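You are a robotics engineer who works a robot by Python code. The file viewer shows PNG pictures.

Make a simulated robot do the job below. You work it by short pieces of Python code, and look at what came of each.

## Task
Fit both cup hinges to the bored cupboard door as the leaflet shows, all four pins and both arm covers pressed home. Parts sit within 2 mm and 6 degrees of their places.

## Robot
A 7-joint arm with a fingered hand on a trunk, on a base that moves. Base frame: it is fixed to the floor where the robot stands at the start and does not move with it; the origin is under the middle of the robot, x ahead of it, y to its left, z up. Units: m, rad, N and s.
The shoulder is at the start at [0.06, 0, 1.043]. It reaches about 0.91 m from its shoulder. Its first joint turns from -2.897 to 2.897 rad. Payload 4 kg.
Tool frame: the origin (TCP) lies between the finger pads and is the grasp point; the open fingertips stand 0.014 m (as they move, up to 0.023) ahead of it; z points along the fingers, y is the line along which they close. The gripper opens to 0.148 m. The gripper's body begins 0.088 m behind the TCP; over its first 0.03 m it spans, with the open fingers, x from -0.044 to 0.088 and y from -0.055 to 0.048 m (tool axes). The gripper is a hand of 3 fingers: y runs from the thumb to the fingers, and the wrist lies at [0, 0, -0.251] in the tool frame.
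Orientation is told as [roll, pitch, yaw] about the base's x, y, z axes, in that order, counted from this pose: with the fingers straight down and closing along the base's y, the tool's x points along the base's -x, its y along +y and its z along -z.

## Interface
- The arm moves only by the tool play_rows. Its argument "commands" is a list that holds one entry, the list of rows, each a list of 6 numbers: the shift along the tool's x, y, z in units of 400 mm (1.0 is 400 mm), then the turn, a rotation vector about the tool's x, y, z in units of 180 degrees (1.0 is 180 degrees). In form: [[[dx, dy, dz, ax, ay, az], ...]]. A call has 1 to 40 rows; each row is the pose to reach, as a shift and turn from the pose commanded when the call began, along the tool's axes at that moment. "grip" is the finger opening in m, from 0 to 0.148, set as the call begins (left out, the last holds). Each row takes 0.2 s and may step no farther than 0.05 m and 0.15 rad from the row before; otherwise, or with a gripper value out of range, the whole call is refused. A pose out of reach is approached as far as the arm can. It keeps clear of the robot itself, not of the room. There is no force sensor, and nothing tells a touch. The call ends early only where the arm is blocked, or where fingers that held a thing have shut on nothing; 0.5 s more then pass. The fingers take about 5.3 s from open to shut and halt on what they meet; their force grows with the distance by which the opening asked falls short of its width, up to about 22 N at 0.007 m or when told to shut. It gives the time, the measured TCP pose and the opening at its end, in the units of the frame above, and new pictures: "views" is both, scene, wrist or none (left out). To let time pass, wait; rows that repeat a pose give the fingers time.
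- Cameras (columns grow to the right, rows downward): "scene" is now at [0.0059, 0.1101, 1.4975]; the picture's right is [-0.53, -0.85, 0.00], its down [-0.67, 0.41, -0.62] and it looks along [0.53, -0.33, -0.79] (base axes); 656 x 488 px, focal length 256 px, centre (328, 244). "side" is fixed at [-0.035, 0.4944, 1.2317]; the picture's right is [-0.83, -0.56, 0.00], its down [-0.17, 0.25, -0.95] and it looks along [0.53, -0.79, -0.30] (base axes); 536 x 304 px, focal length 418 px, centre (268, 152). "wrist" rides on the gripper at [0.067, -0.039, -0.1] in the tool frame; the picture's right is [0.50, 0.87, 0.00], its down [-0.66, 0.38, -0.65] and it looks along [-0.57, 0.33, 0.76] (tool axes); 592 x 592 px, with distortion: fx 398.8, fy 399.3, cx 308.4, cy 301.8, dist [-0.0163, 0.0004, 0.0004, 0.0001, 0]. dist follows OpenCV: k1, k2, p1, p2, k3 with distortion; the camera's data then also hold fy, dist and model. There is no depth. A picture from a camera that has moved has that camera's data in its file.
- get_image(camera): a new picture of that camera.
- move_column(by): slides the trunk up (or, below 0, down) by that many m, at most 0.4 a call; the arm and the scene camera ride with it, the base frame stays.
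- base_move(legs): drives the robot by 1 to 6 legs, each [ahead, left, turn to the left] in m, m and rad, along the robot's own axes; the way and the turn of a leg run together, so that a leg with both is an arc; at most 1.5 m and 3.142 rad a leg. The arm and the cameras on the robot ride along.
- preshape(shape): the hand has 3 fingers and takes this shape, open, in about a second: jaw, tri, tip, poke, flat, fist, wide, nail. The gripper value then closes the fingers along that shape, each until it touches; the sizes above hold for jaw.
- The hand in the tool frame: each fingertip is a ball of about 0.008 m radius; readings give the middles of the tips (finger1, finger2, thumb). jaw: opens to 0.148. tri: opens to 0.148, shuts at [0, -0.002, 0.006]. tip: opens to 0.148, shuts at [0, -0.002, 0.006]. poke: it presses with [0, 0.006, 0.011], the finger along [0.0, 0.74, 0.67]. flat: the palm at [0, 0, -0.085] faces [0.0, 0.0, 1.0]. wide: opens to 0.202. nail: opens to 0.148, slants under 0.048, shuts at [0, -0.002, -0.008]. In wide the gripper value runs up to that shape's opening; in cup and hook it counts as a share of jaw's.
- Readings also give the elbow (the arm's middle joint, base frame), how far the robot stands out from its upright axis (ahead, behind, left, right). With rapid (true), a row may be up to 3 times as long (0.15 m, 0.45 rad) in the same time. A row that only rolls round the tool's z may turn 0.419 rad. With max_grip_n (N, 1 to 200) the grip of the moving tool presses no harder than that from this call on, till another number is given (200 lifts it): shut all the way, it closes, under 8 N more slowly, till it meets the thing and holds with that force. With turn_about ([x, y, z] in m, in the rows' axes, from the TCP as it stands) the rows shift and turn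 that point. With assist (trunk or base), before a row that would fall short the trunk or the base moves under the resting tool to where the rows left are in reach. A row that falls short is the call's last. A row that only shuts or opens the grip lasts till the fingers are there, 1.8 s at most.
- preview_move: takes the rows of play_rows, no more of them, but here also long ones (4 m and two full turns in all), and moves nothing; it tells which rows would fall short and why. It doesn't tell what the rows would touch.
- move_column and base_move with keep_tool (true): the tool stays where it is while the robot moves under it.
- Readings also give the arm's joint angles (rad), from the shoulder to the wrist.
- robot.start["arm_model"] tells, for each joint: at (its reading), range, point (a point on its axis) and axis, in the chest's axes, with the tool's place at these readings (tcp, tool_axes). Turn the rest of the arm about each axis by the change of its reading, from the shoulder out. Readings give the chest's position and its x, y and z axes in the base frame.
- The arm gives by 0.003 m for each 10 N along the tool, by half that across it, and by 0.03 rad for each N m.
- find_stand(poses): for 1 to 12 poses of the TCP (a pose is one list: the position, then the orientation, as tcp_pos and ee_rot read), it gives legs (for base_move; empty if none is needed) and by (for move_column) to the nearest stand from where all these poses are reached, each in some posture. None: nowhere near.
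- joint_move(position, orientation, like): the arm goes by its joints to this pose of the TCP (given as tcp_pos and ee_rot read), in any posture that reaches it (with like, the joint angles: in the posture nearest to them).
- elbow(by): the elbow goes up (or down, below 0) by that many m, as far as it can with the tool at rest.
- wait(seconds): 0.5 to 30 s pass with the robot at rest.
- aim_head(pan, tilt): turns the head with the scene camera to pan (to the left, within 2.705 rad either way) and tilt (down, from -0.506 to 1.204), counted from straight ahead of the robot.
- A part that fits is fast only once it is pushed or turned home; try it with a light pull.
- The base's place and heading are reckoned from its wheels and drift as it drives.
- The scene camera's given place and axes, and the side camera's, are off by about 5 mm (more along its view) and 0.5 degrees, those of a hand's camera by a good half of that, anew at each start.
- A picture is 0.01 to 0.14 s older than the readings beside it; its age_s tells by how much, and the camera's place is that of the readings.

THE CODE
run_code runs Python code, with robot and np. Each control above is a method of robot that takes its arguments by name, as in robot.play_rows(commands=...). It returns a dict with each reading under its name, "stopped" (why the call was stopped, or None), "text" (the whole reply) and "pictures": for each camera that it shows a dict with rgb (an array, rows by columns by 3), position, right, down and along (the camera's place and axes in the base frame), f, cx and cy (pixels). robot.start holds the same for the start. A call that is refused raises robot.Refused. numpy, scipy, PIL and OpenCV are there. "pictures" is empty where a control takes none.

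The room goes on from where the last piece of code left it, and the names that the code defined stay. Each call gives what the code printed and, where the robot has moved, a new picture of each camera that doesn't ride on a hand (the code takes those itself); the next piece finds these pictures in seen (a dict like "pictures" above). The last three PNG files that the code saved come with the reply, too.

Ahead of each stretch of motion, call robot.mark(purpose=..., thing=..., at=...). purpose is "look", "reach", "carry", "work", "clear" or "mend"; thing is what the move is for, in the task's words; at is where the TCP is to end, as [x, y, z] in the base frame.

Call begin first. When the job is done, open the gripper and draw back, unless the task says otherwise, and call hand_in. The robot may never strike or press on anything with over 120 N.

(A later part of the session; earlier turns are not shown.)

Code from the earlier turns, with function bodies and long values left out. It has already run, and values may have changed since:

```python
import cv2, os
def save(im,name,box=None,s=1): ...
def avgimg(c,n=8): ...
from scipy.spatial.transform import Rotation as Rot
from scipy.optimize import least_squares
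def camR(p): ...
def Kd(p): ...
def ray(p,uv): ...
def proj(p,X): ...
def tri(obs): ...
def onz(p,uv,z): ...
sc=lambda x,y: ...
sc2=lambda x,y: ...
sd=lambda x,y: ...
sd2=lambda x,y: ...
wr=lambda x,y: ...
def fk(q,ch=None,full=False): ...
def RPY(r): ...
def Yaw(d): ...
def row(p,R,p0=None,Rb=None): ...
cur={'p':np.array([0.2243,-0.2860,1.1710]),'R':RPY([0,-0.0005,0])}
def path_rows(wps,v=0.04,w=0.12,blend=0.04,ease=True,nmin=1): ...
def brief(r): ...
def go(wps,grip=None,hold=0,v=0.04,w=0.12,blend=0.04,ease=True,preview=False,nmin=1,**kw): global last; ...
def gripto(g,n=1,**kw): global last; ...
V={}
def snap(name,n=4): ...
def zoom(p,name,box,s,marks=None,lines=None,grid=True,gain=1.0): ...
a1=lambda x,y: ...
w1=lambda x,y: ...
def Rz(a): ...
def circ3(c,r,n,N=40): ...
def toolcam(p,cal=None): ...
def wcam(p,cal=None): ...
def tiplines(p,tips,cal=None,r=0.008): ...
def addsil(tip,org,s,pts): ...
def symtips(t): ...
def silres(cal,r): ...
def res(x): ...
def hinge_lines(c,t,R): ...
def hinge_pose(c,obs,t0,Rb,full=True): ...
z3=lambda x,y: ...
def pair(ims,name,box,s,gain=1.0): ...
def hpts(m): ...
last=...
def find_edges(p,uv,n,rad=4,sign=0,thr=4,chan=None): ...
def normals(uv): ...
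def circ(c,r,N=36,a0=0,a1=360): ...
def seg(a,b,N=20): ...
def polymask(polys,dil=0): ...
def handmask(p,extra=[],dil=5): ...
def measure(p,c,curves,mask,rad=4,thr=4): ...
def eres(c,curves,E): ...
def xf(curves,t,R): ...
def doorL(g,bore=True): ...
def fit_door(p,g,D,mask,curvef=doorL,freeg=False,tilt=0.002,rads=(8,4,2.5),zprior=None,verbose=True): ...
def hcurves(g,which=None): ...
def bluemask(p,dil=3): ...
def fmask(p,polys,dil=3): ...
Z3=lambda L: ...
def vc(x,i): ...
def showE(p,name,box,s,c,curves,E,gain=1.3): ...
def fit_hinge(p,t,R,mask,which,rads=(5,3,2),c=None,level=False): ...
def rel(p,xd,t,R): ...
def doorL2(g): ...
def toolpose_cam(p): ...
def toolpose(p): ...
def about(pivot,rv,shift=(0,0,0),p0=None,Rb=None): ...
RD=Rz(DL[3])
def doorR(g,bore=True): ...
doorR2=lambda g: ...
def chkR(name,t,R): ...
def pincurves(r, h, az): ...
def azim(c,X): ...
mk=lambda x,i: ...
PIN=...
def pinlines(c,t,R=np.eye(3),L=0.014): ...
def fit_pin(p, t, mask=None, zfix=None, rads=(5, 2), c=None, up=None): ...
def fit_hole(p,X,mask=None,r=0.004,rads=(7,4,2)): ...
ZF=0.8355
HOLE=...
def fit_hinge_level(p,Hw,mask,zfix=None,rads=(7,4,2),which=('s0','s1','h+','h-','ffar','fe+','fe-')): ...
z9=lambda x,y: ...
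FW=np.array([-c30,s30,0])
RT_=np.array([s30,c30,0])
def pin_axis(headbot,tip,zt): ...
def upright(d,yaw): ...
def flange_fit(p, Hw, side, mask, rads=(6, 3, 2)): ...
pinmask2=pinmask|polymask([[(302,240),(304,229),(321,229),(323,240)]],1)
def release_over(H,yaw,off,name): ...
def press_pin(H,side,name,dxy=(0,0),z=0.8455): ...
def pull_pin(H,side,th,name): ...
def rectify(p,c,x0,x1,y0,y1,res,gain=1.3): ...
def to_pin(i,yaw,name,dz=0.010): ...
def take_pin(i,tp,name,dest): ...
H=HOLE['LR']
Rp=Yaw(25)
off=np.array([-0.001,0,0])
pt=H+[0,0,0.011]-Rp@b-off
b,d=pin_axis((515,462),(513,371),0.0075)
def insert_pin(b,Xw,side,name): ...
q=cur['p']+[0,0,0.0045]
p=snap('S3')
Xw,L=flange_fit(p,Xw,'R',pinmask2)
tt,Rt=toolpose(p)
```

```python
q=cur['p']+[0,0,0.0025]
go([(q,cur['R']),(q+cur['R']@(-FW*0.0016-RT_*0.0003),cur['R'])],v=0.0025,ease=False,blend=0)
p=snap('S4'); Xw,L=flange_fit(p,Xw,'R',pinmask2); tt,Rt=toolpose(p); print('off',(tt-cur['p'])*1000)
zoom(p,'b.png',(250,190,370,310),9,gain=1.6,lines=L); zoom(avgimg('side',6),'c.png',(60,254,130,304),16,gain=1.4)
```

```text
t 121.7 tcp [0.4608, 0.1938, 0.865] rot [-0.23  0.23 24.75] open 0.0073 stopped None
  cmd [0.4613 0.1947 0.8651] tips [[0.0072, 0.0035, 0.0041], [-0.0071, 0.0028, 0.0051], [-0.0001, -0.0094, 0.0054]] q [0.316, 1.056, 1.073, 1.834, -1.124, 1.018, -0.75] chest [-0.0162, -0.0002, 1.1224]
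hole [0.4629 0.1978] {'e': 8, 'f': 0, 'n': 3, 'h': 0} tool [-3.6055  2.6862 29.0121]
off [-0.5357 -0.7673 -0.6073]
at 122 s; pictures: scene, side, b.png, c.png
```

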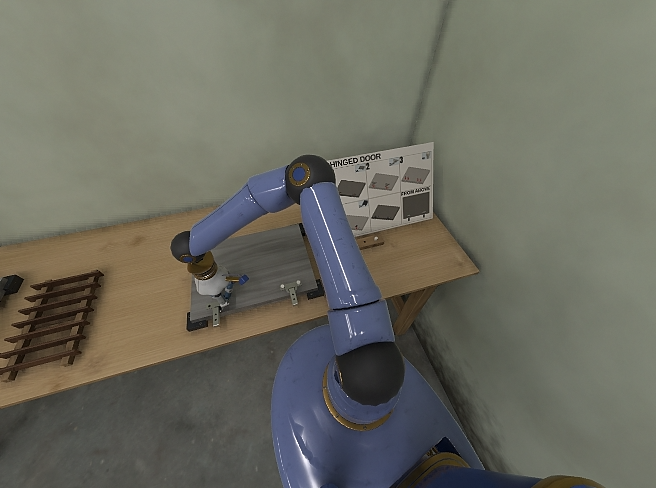

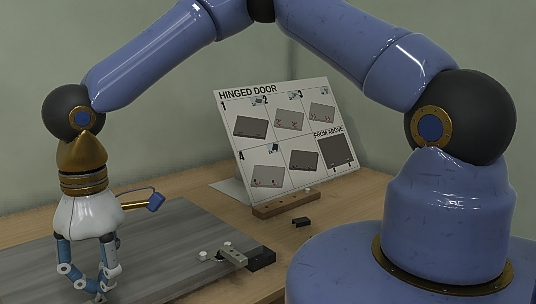

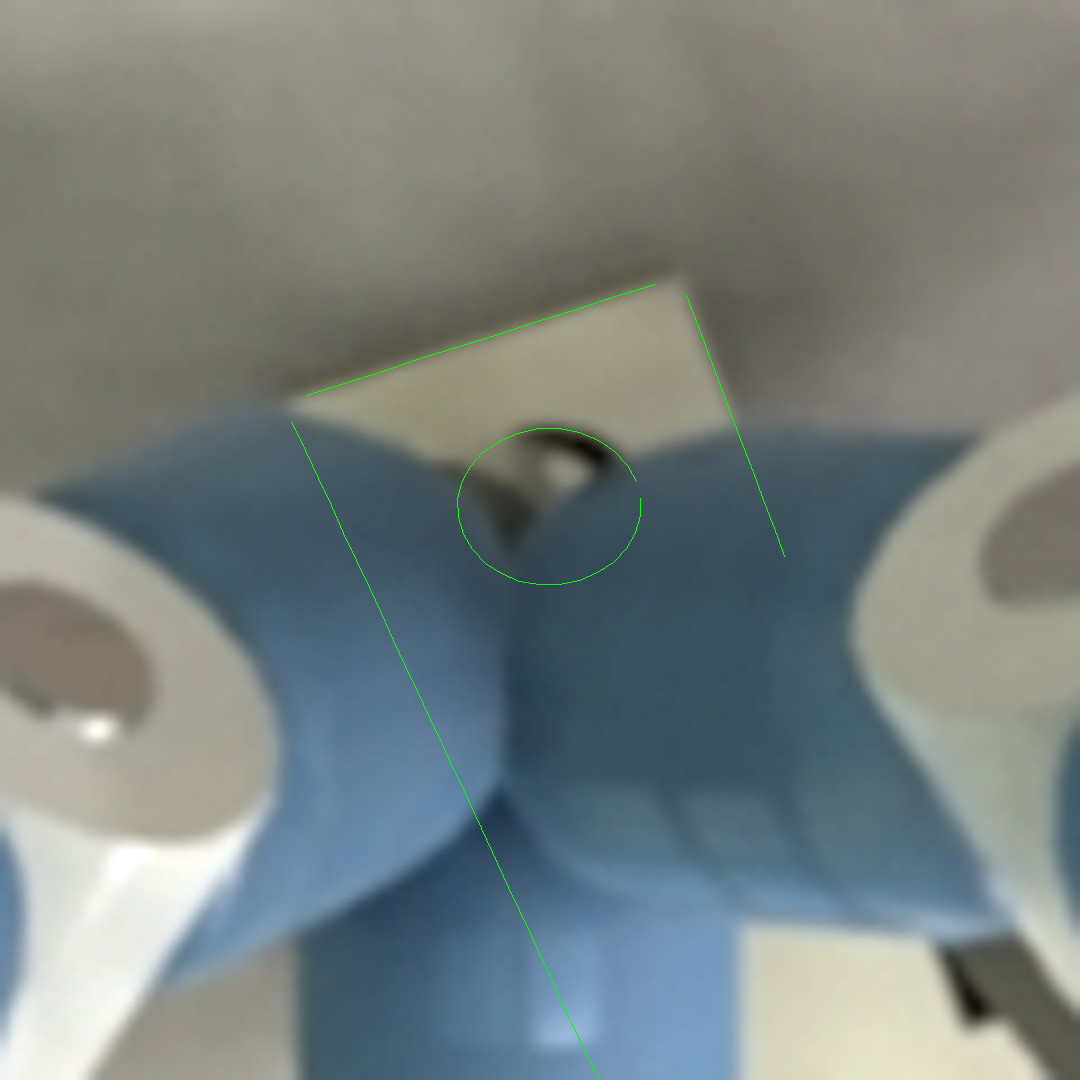

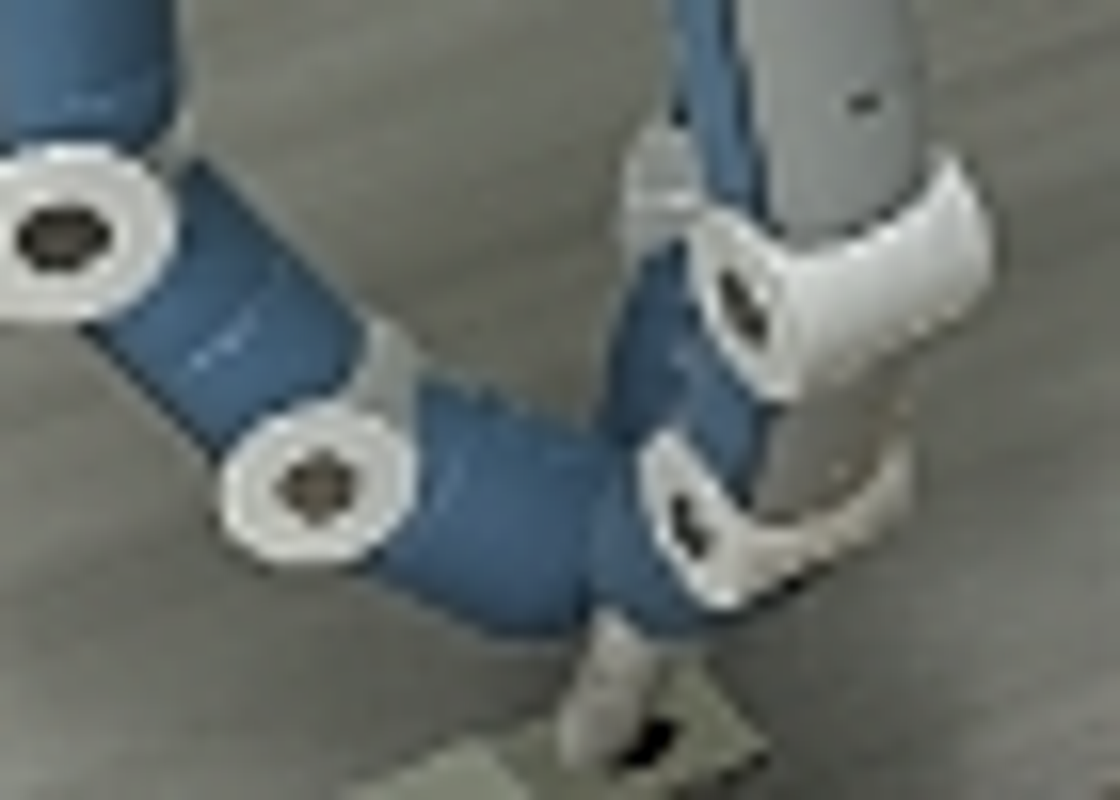

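```python
Sd=avgimg('side',10)
# calibrate the side camera on known points
pts=[(np.array([0.4002,0.0026,0.8337]),sd(746,478)[1]),(np.r_[0.4026,-0.0245,0.8337],sd(790,441)[1]),(np.r_[0.4162,0.0252,0.8337],sd(668,492)[1]),(np.r_[0.4626,0.1976,0.8337],sd(152,707)[1]),
 (PIN[0],sd(983,218)[1]),(PIN[1],sd(1054,193)[1]),(PIN[2],sd(1123,169)[1]),(PIN[3],sd(1187,146)[1]),(np.array([0.4002,0.0026,0.8337])+RD@np.array([0.0225,0.083,0]),sd(966,426)[1]),(np.array([0.4002,0.0026,0.8337])+RD@np.array([-0.2725,0.083,0]),sd(565,182)[1])]
def adj(c,x):
    q=dict(c);R=Rot.from_rotvec(x[3:]).as_matrix()@camR(c);q.update(position=c['position']+x[:3],right=R[:,0],down=R[:,1],along=R[:,2]);return q
s=least_squares(lambda x:np.r_[np.concatenate([proj(adj(Sd,x),X)[0]-uv for X,uv in pts])/0.3,x[:3]/0.007,x[3:]/0.01],np.zeros(6),x_scale=1e-3); SC=adj(Sd,s.x); print(s.x,(s.fun[:20]*.3).round(1))
def pinmodel(c,tip,ax):
    ax=np.array(ax,float);ax/=np.linalg.norm(ax); L=[circ3(tip+ax*h,r,ax) for h,r in((0,.0031),(.002,.0037),(.012,.0065),(.020,.0065))]
    sdv=np.cross(ax,tip-c['position']);sdv/=np.linalg.norm(sdv)
    for sg in(1,-1): L+=[np.array([tip+ax*.002+sg*sdv*.0037,tip+ax*.012+sg*sdv*.0037]),np.array([tip+ax*.012+sg*sdv*.0065,tip+ax*.02+sg*sdv*.0065])]
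    return [(proj(c,l),2) for l in L]
def flangelines(c,H,sg=1): return [(proj(c,H+X@RD.T),1) for X in (circ([0,0,0],.0041),np.array([[-.0091,-sg*.03,0],[-.0091,sg*.009,0],[.0091,sg*.009,0],[.0091,-sg*.008,0]]))]
H=np.array([0.4626,0.1976,ZF]); fw=Rt@FW; rt=Rt@RT_
tip=H+fw*0.004; ax=tt+Rt@np.array([0,-0.001,0.010])-tip; print(ax*1000)
zoom(Sd,'a.png',(82,280,118,304),30,gain=1.7); zoom(Sd,'b.png',(82,280,118,304),30,gain=1.7,lines=flangelines(SC,H)+pinmodel(SC,tip,ax)+[(proj(SC,circ3(tt+Rt@np.array(f),.008,tt-SC['position'])),3) for f in last['fingertips']])
zoom(p,'c.png',(280,215,340,275),18,gain=1.8,lines=flangelines(wcam(p),Xw)+pinmodel(wcam(p),tip+Xw-H,ax))
```

```text
[ 0.0002 -0.0034 -0.0026 -0.0042 -0.0017  0.0033] [-0.1 -0.1 -0.1  0.3  0.   0.1  0.  -0.  -0.   0.2  0.1  0.  -0.1 -0.  -0.  -0.   0.2 -0.3  0.  -0.2]
[-3.6984 -7.8388 19.054 ]
at 122 s; pictures: a.png, b.png, c.png
```

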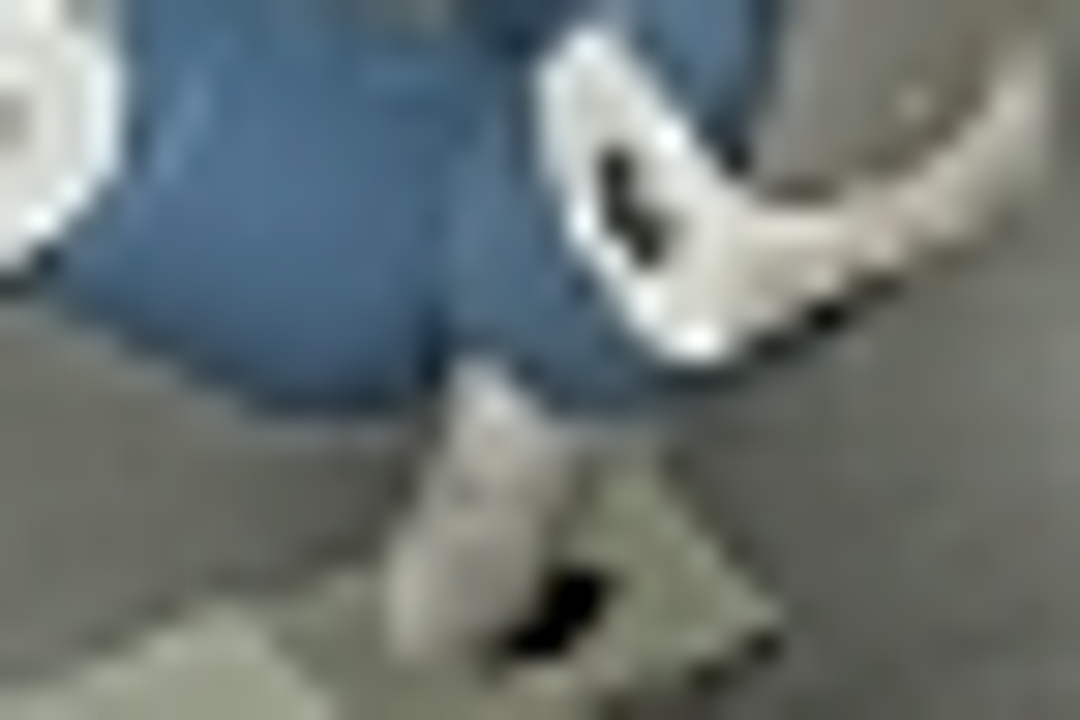

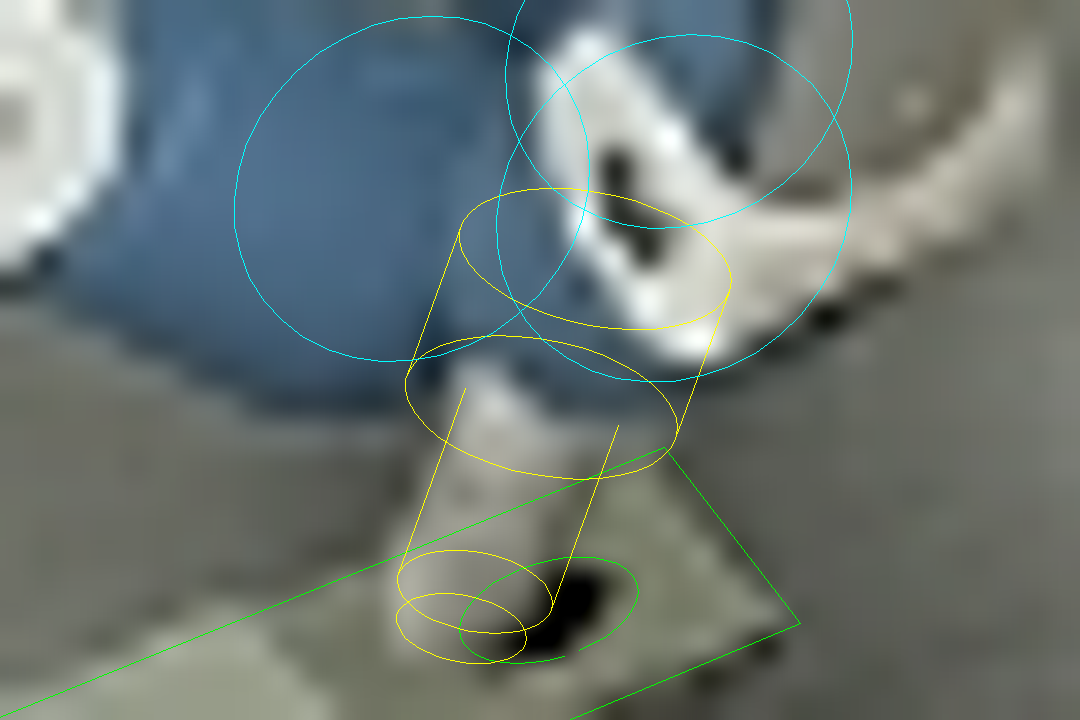

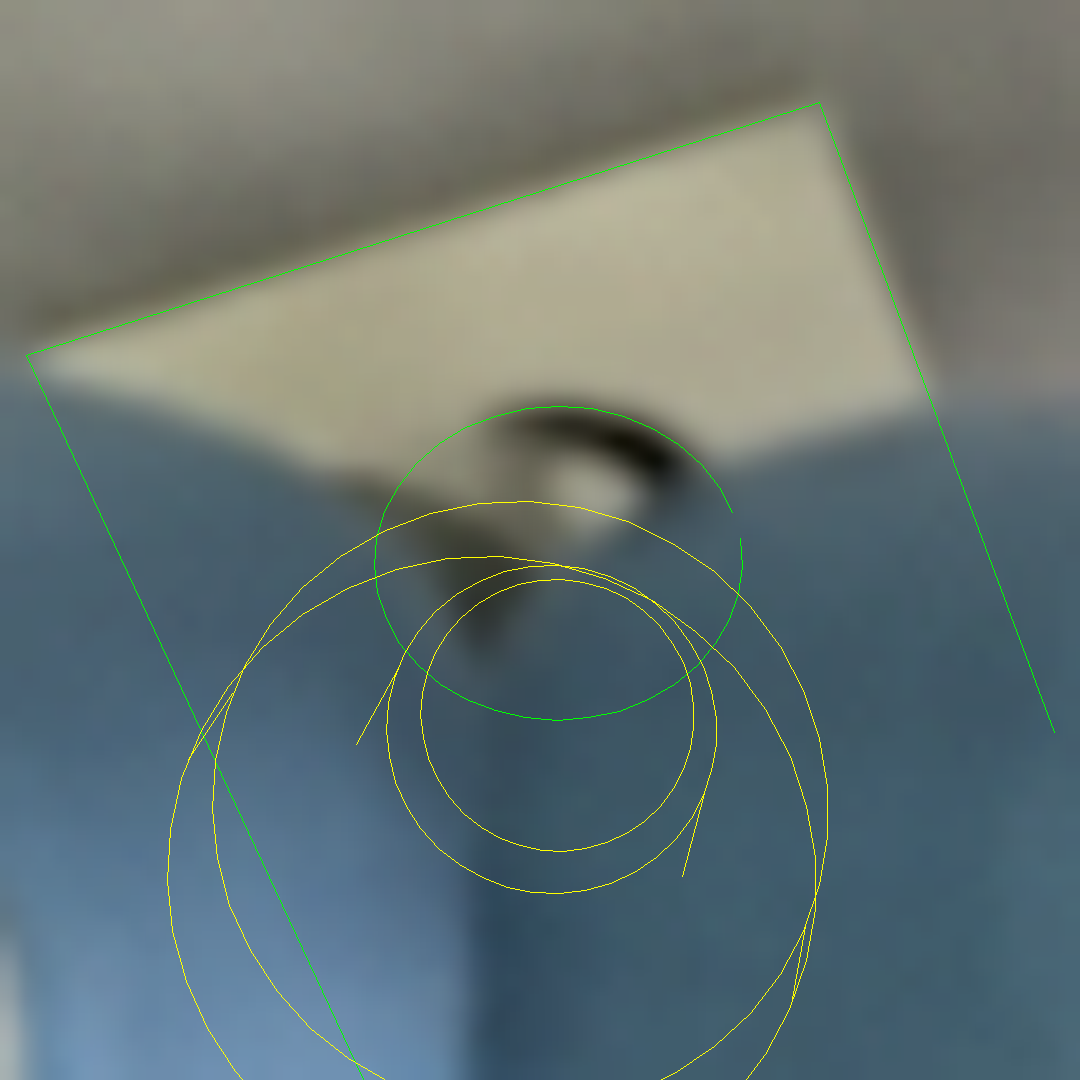

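```python
def lookpin(name):
    global p,tt,Rt,Xw
    p=snap(name); Xw,L=flange_fit(p,H,'R',pinmask2); tt,Rt=toolpose(p); e=Rt.T@(Xw-tt); print('hole FW,RT,z',np.array([e@FW,e@RT_,e[2]])*1000,'off',(tt-cur['p'])*1000)
    zoom(avgimg('side',10),'a.png',(78,274,122,304),24,gain=1.7,lines=flangelines(SC,H)); zoom(p,'c.png',(265,200,355,290),12,gain=1.7,lines=flangelines(wcam(p),Xw))
go([(cur['p']+cur['R']@(FW*0.0035+RT_*0.0016),cur['R'])],v=0.0012,ease=False)
lookpin('S5')
```

```text
t 122.5 tcp [0.4608, 0.1944, 0.8668] rot [-0.4   0.34 24.69] open 0.0049 stopped None
  cmd [0.462  0.1985 0.8651] tips [[0.0068, 0.0027, 0.0034], [-0.0071, 0.0028, 0.0051], [-0.0001, -0.0094, 0.0054]] q [0.307, 1.058, 1.073, 1.824, -1.119, 1.026, -0.75] chest [-0.0166, -0.0006, 1.1225]
hole [0.4632 0.1983] {'e': 9, 'f': 0, 'n': 4, 'h': 0} tool [-2.6556  1.6185 30.0046]
hole FW,RT,z [ 3.1091  0.0738 30.0046] off [-0.4711 -2.5587  0.3874]
at 123 s; pictures: scene, side, a.png, c.png
```

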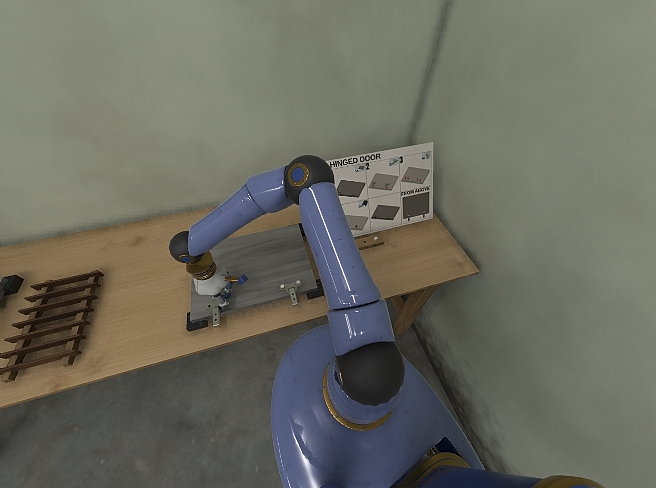

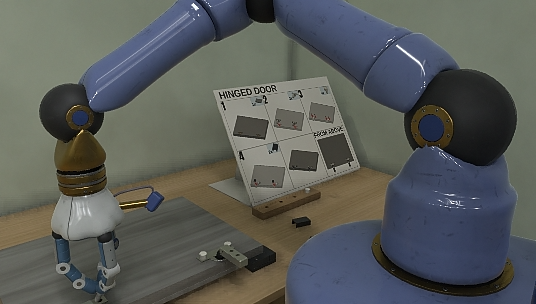

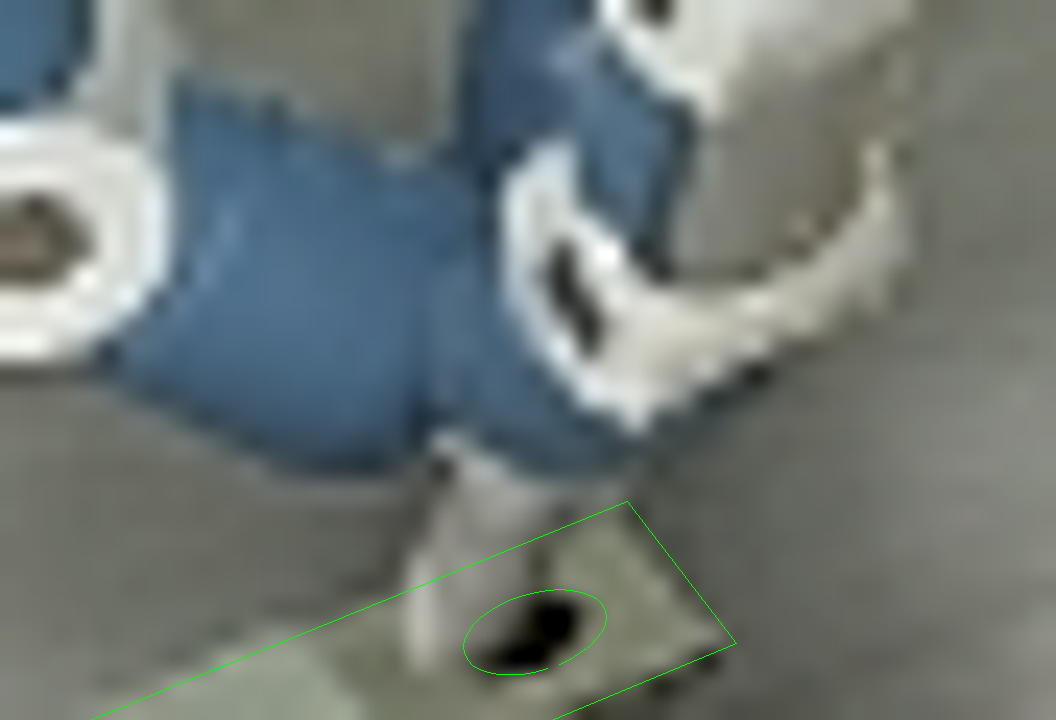

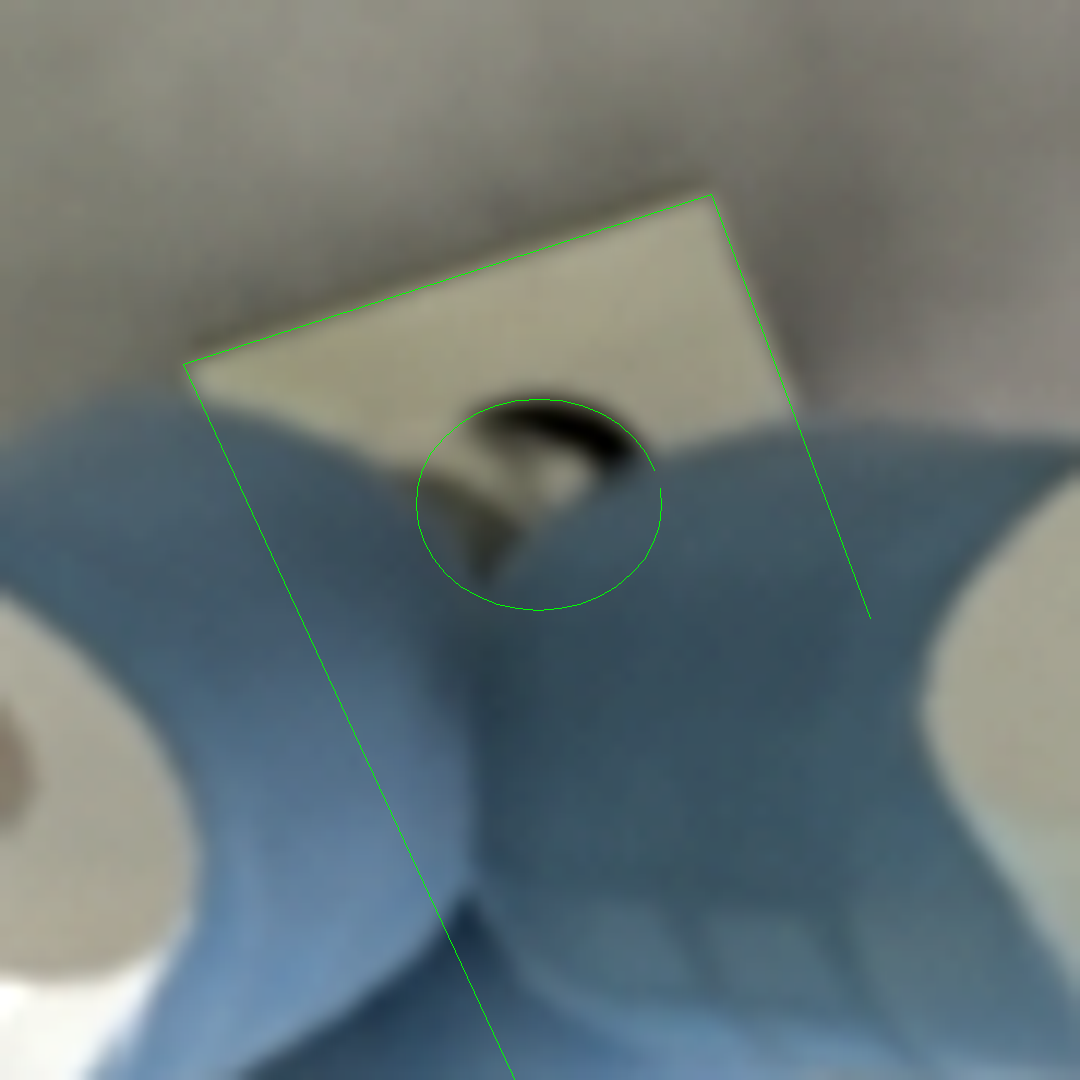

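```python
go([(cur['p']+cur['R']@(FW*0.0028+RT_*0.0018),cur['R'])],v=0.001,ease=False)
lookpin('S6')
```

```text
t 123.6 tcp [0.4622, 0.199, 0.8674] rot [-0.46  0.34 24.64] open 0.0052 stopped None
  cmd [0.4622 0.2019 0.8651] tips [[0.0068, 0.0027, 0.0034], [-0.0071, 0.0028, 0.0051], [-0.0003, -0.0112, 0.0049]] q [0.298, 1.056, 1.073, 1.817, -1.115, 1.03, -0.749] chest [-0.0151, -0.001, 1.1233]
hole [0.4638 0.1992] {'e': 10, 'f': 0, 'n': 6, 'h': 7} tool [-1.6226 -0.3997 31.4457]
hole FW,RT,z [ 1.2054 -1.1575 31.4457] off [ 0.0671 -2.6111  1.8093]
at 124 s; pictures: scene, side, a.png, c.png
```

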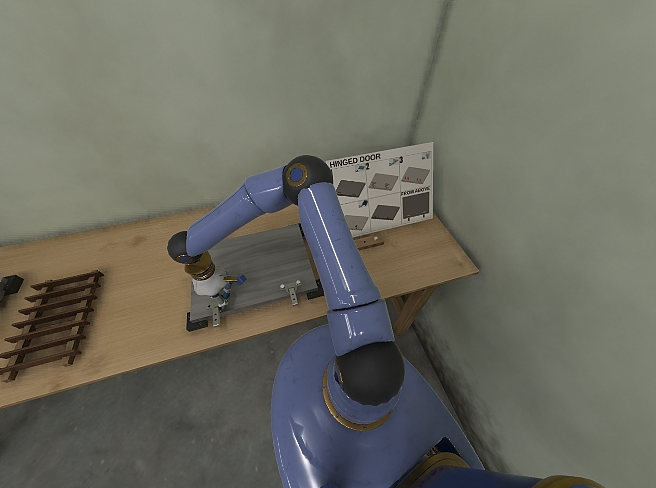

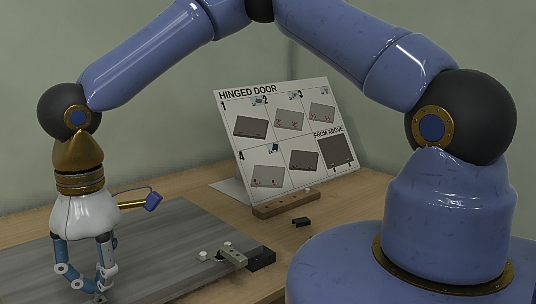

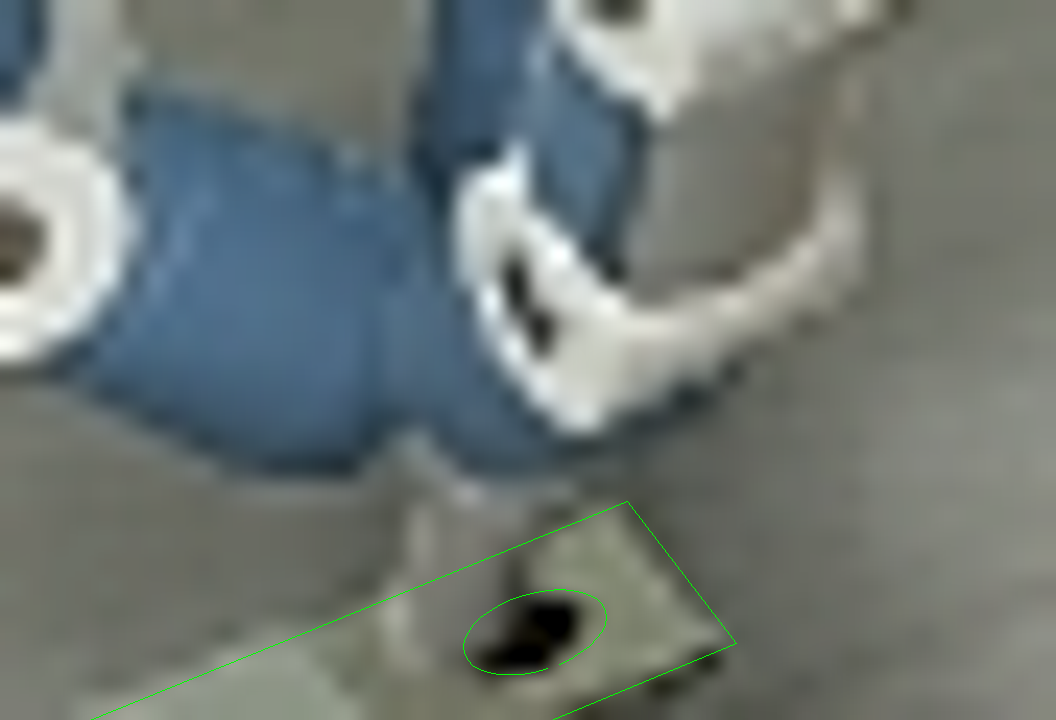

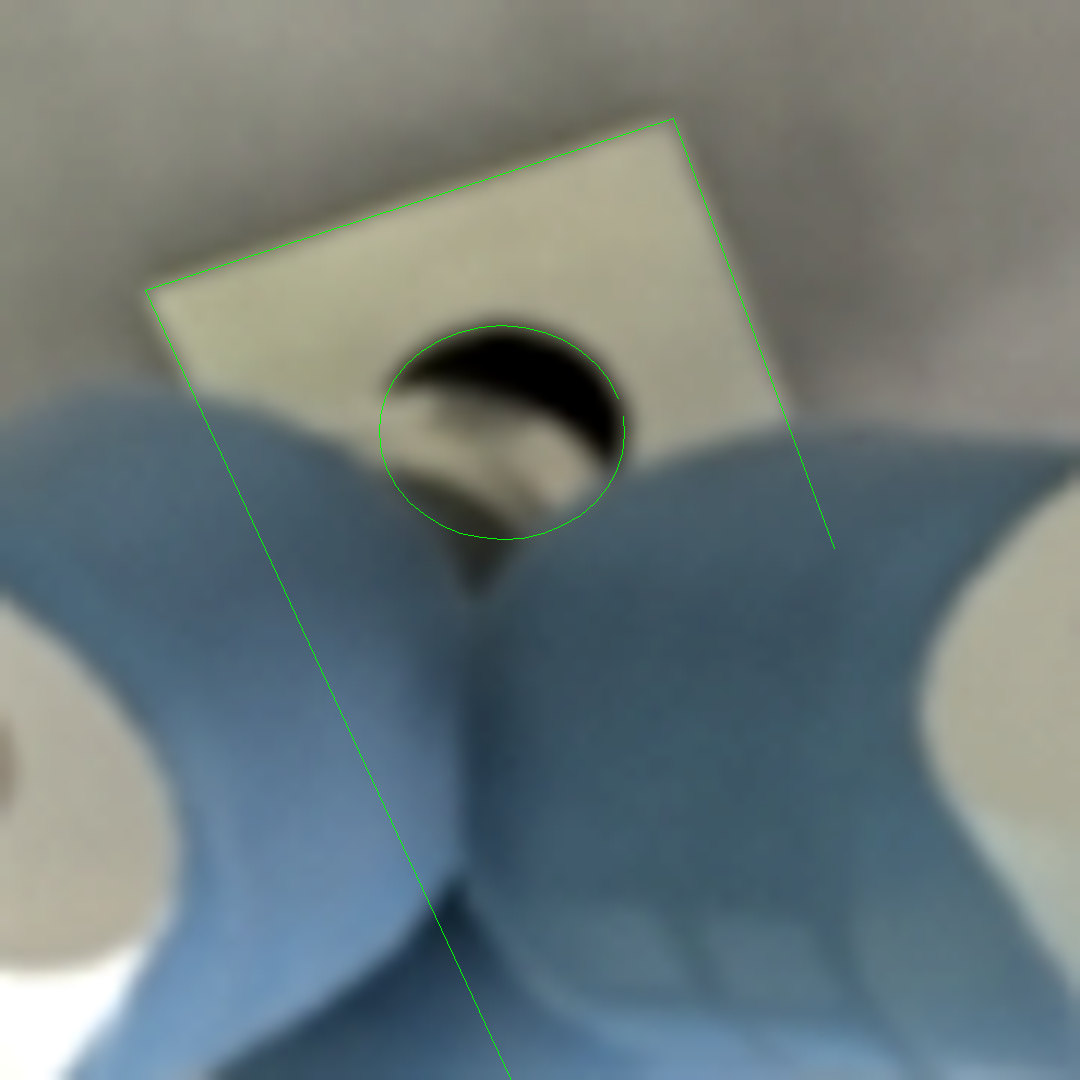

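```python
z12=lambda x,y:np.array([265+x/12,200+y/12])
def fit_lean(bot,top,sidepts,x0=(0.003,0,-0.25,-0.2)):
    c=wcam(p); fw=Rt@FW; fw[2]=0; rt=Rt@RT_; rt[2]=0
    def geo(x):
        ax=np.array([0,0,1.])+fw*x[2]+rt*x[3]; ax/=np.linalg.norm(ax); return fw*x[0]+rt*x[1],ax
    def dist(L,q): return np.min(np.linalg.norm(L-q,axis=1))*(1 if cv2.pointPolygonTest(L.astype(np.float32),tuple(map(float,q)),False)<0 else -1)
    def f(x):
        o,ax=geo(x); B=proj(c,circ3(Xw+o+ax*.012,.0065,ax,600)); T=proj(c,circ3(Xw+o+ax*.020,.0058,ax,600))
        r=[dist(B,z12(*q))/0.3 for q in bot]+[dist(T,z12(*q))/0.7 for q in top]
        A=proj(SC,[H+o,H+o+ax*0.012])-[0.6,0.2]; n=A[1]-A[0]; n=np.array([-n[1],n[0]])/np.linalg.norm(n)
        r+=[(np.array([78+q[0]/24,274+q[1]/24])-A[0])@n/0.4 for q in sidepts]
        return np.r_[r,(x[0]-0.003)/0.0015,x[1]/0.001]
    s=least_squares(f,x0,x_scale=[1e-3,1e-3,.05,.05],diff_step=1e-2); o,ax=geo(s.x)
    hd=Rt.T@(Xw+o+ax*0.02-tt)
    print('tip FW,RT mm',s.x[:2]*1000,'lean deg',np.degrees(np.arctan(s.x[2:])),'head in tool',hd*1000,'res',s.fun.round(1))
    for f_ in last['fingertips']:
        q=tt+Rt@np.array(f_)-(Xw+o+ax*0.02); print('  tip radial, axial',round(np.linalg.norm(q-ax*(q@ax))*1000,1),round(q@ax*1000,1))
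    zoom(p,'c.png',(265,200,355,290),12,gain=1.7,lines=flangelines(c,Xw)+pinmodel(c,Xw+o,ax))
fit_lean([(400,385),(450,383),(500,393),(550,413),(590,445),(610,470)],[(400,472),(450,490),(490,512),(515,535)],[(447,620),(470,530)],(0.003,0.0002,-0.25,-0.2))
```

```text
tip FW,RT mm [3.1134 2.0428] lean deg [-19.8672 -17.8106] head in tool [-0.4613 -5.4919 13.489 ] res [ 1.   0.3 -0.1  0.7  0.7  0.5 -1.5 -1.2 -0.4  0.1 -2.9 -2.7  0.1  2. ]
  tip radial, axial 13.3 6.6
  tip radial, axial 13.2 3.1
  tip radial, axial 2.0 10.1
at 124 s; pictures: c.png
```

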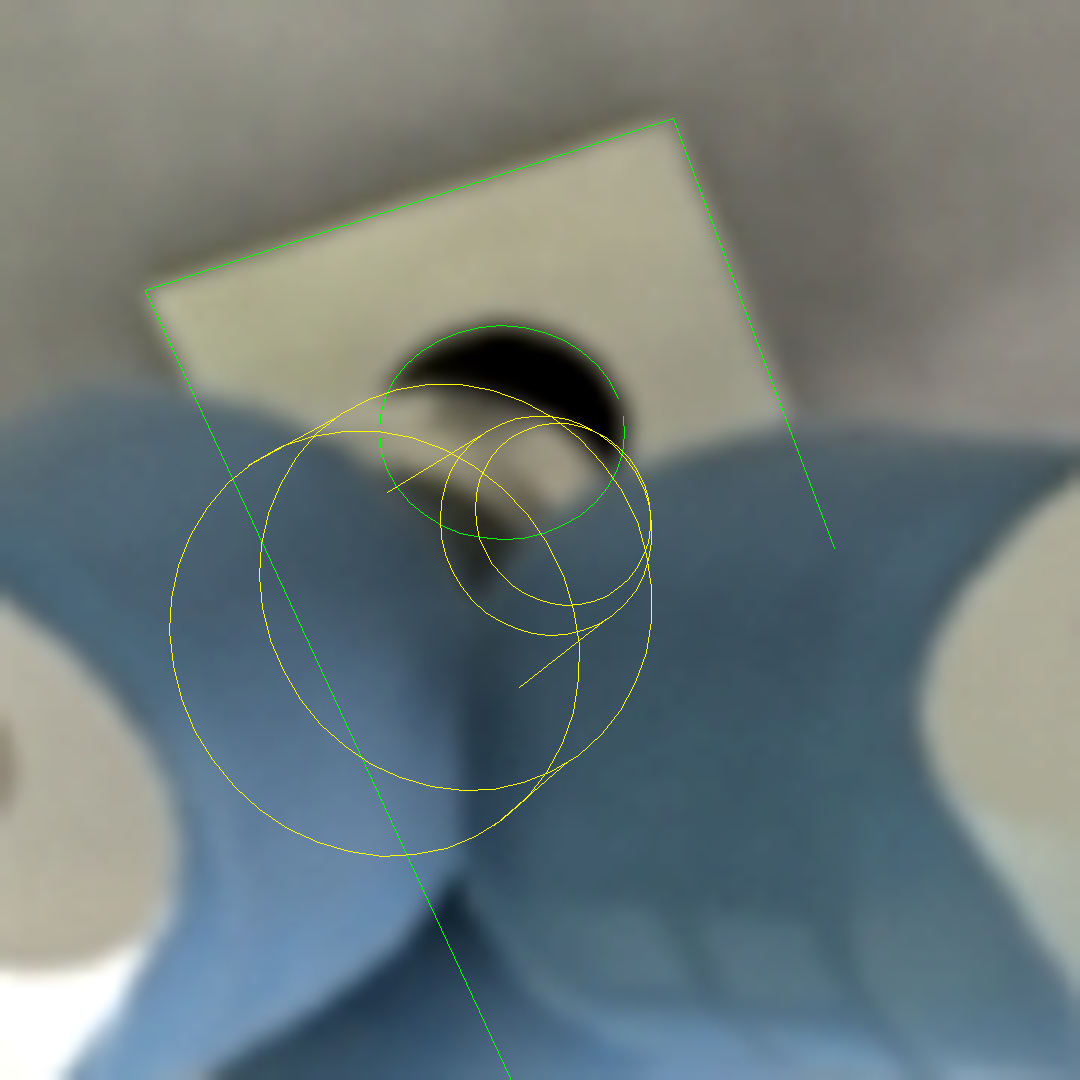

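```python
go([(cur['p']+cur['R']@(FW*0.002+RT_*0.0006),cur['R'])],v=0.001,ease=False)
lookpin('S7')
```

```text
t 124.6 tcp [0.4636, 0.2016, 0.8686] rot [-0.4   0.17 24.87] open 0.0069 stopped None
  cmd [0.4628 0.2038 0.8651] tips [[0.0059, 0.004, 0.0046], [-0.0059, 0.003, 0.0044], [0.0, -0.0102, 0.0051]] q [0.288, 1.059, 1.073, 1.805, -1.114, 1.035, -0.75] chest [-0.0151, -0.0007, 1.1232]
hole [0.4636 0.1979] {'e': 10, 'f': 5, 'n': 10, 'h': 20} tool [ 2.2655 -3.986  32.2613]
hole FW,RT,z [-3.9549 -2.3192 32.2613] off [ 1.0916 -1.1634  2.585 ]
at 125 s; pictures: scene, side, a.png, c.png
```

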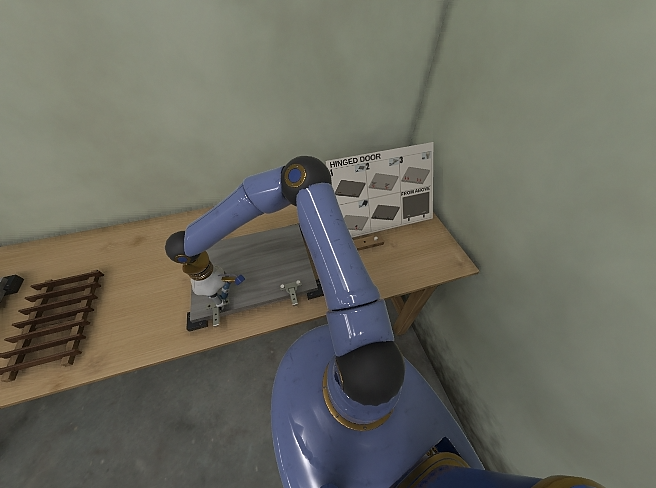

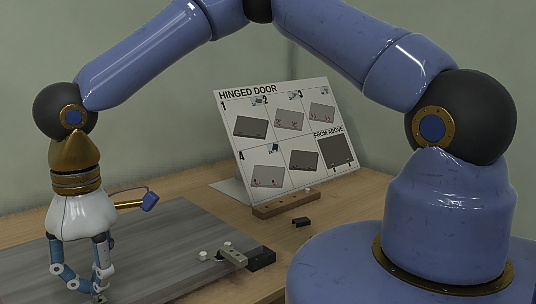

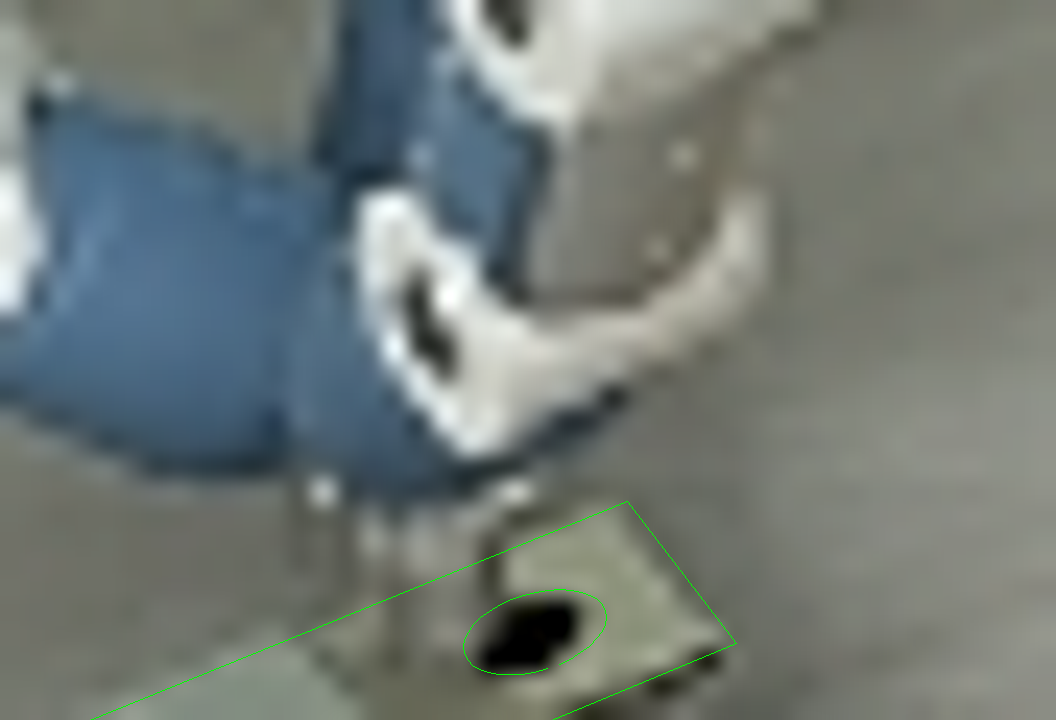

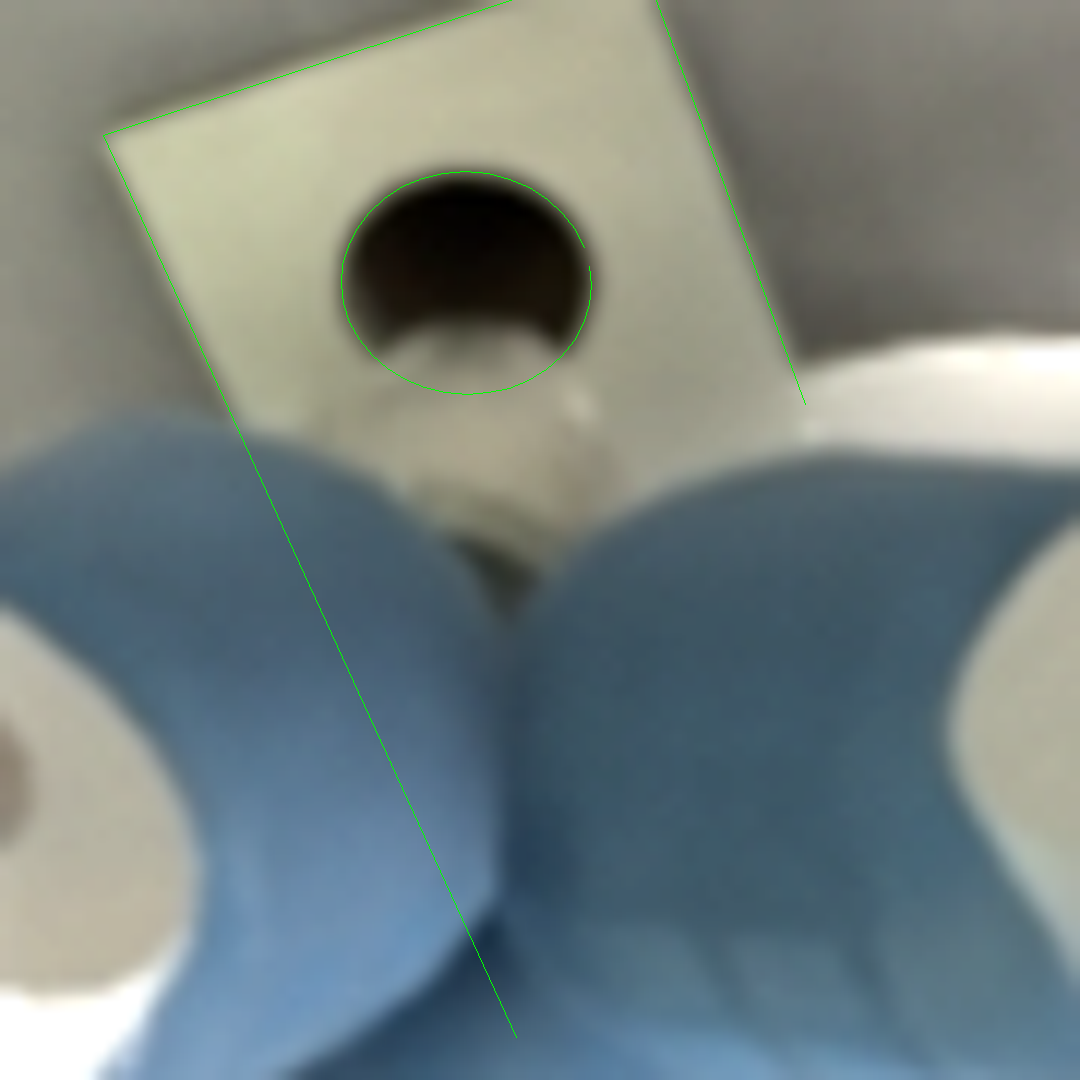

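```python
def stretch(p,lo,hi):
    q=dict(p); q['rgb']=np.clip((np.asarray(p['rgb'],float)-lo)*255/(hi-lo),0,255); return q
p=snap('S7',12); Sd=avgimg('side',16)
zoom(stretch(p,50,125),'a.png',(265,200,355,290),12); zoom(stretch(Sd,40,115),'b.png',(78,274,122,304),24)
fit_lean([(560,415),(610,460)],[(455,540),(500,552),(535,578)],[(440,620),(435,530)],(0.004,0.0002,-0.1,-0.1))
```

```text
tip FW,RT mm [4.1094 0.8898] lean deg [-2.955  -5.4517] head in tool [-0.8501 -3.4612 12.3645] res [ 0.8 -0.4 -0.1  0.2 -0.6 -0.7 -0.5  0.7  0.9]
  tip radial, axial 10.7 6.9
  tip radial, axial 8.9 7.2
  tip radial, axial 5.9 8.0
at 125 s; pictures: a.png, b.png, c.png
```

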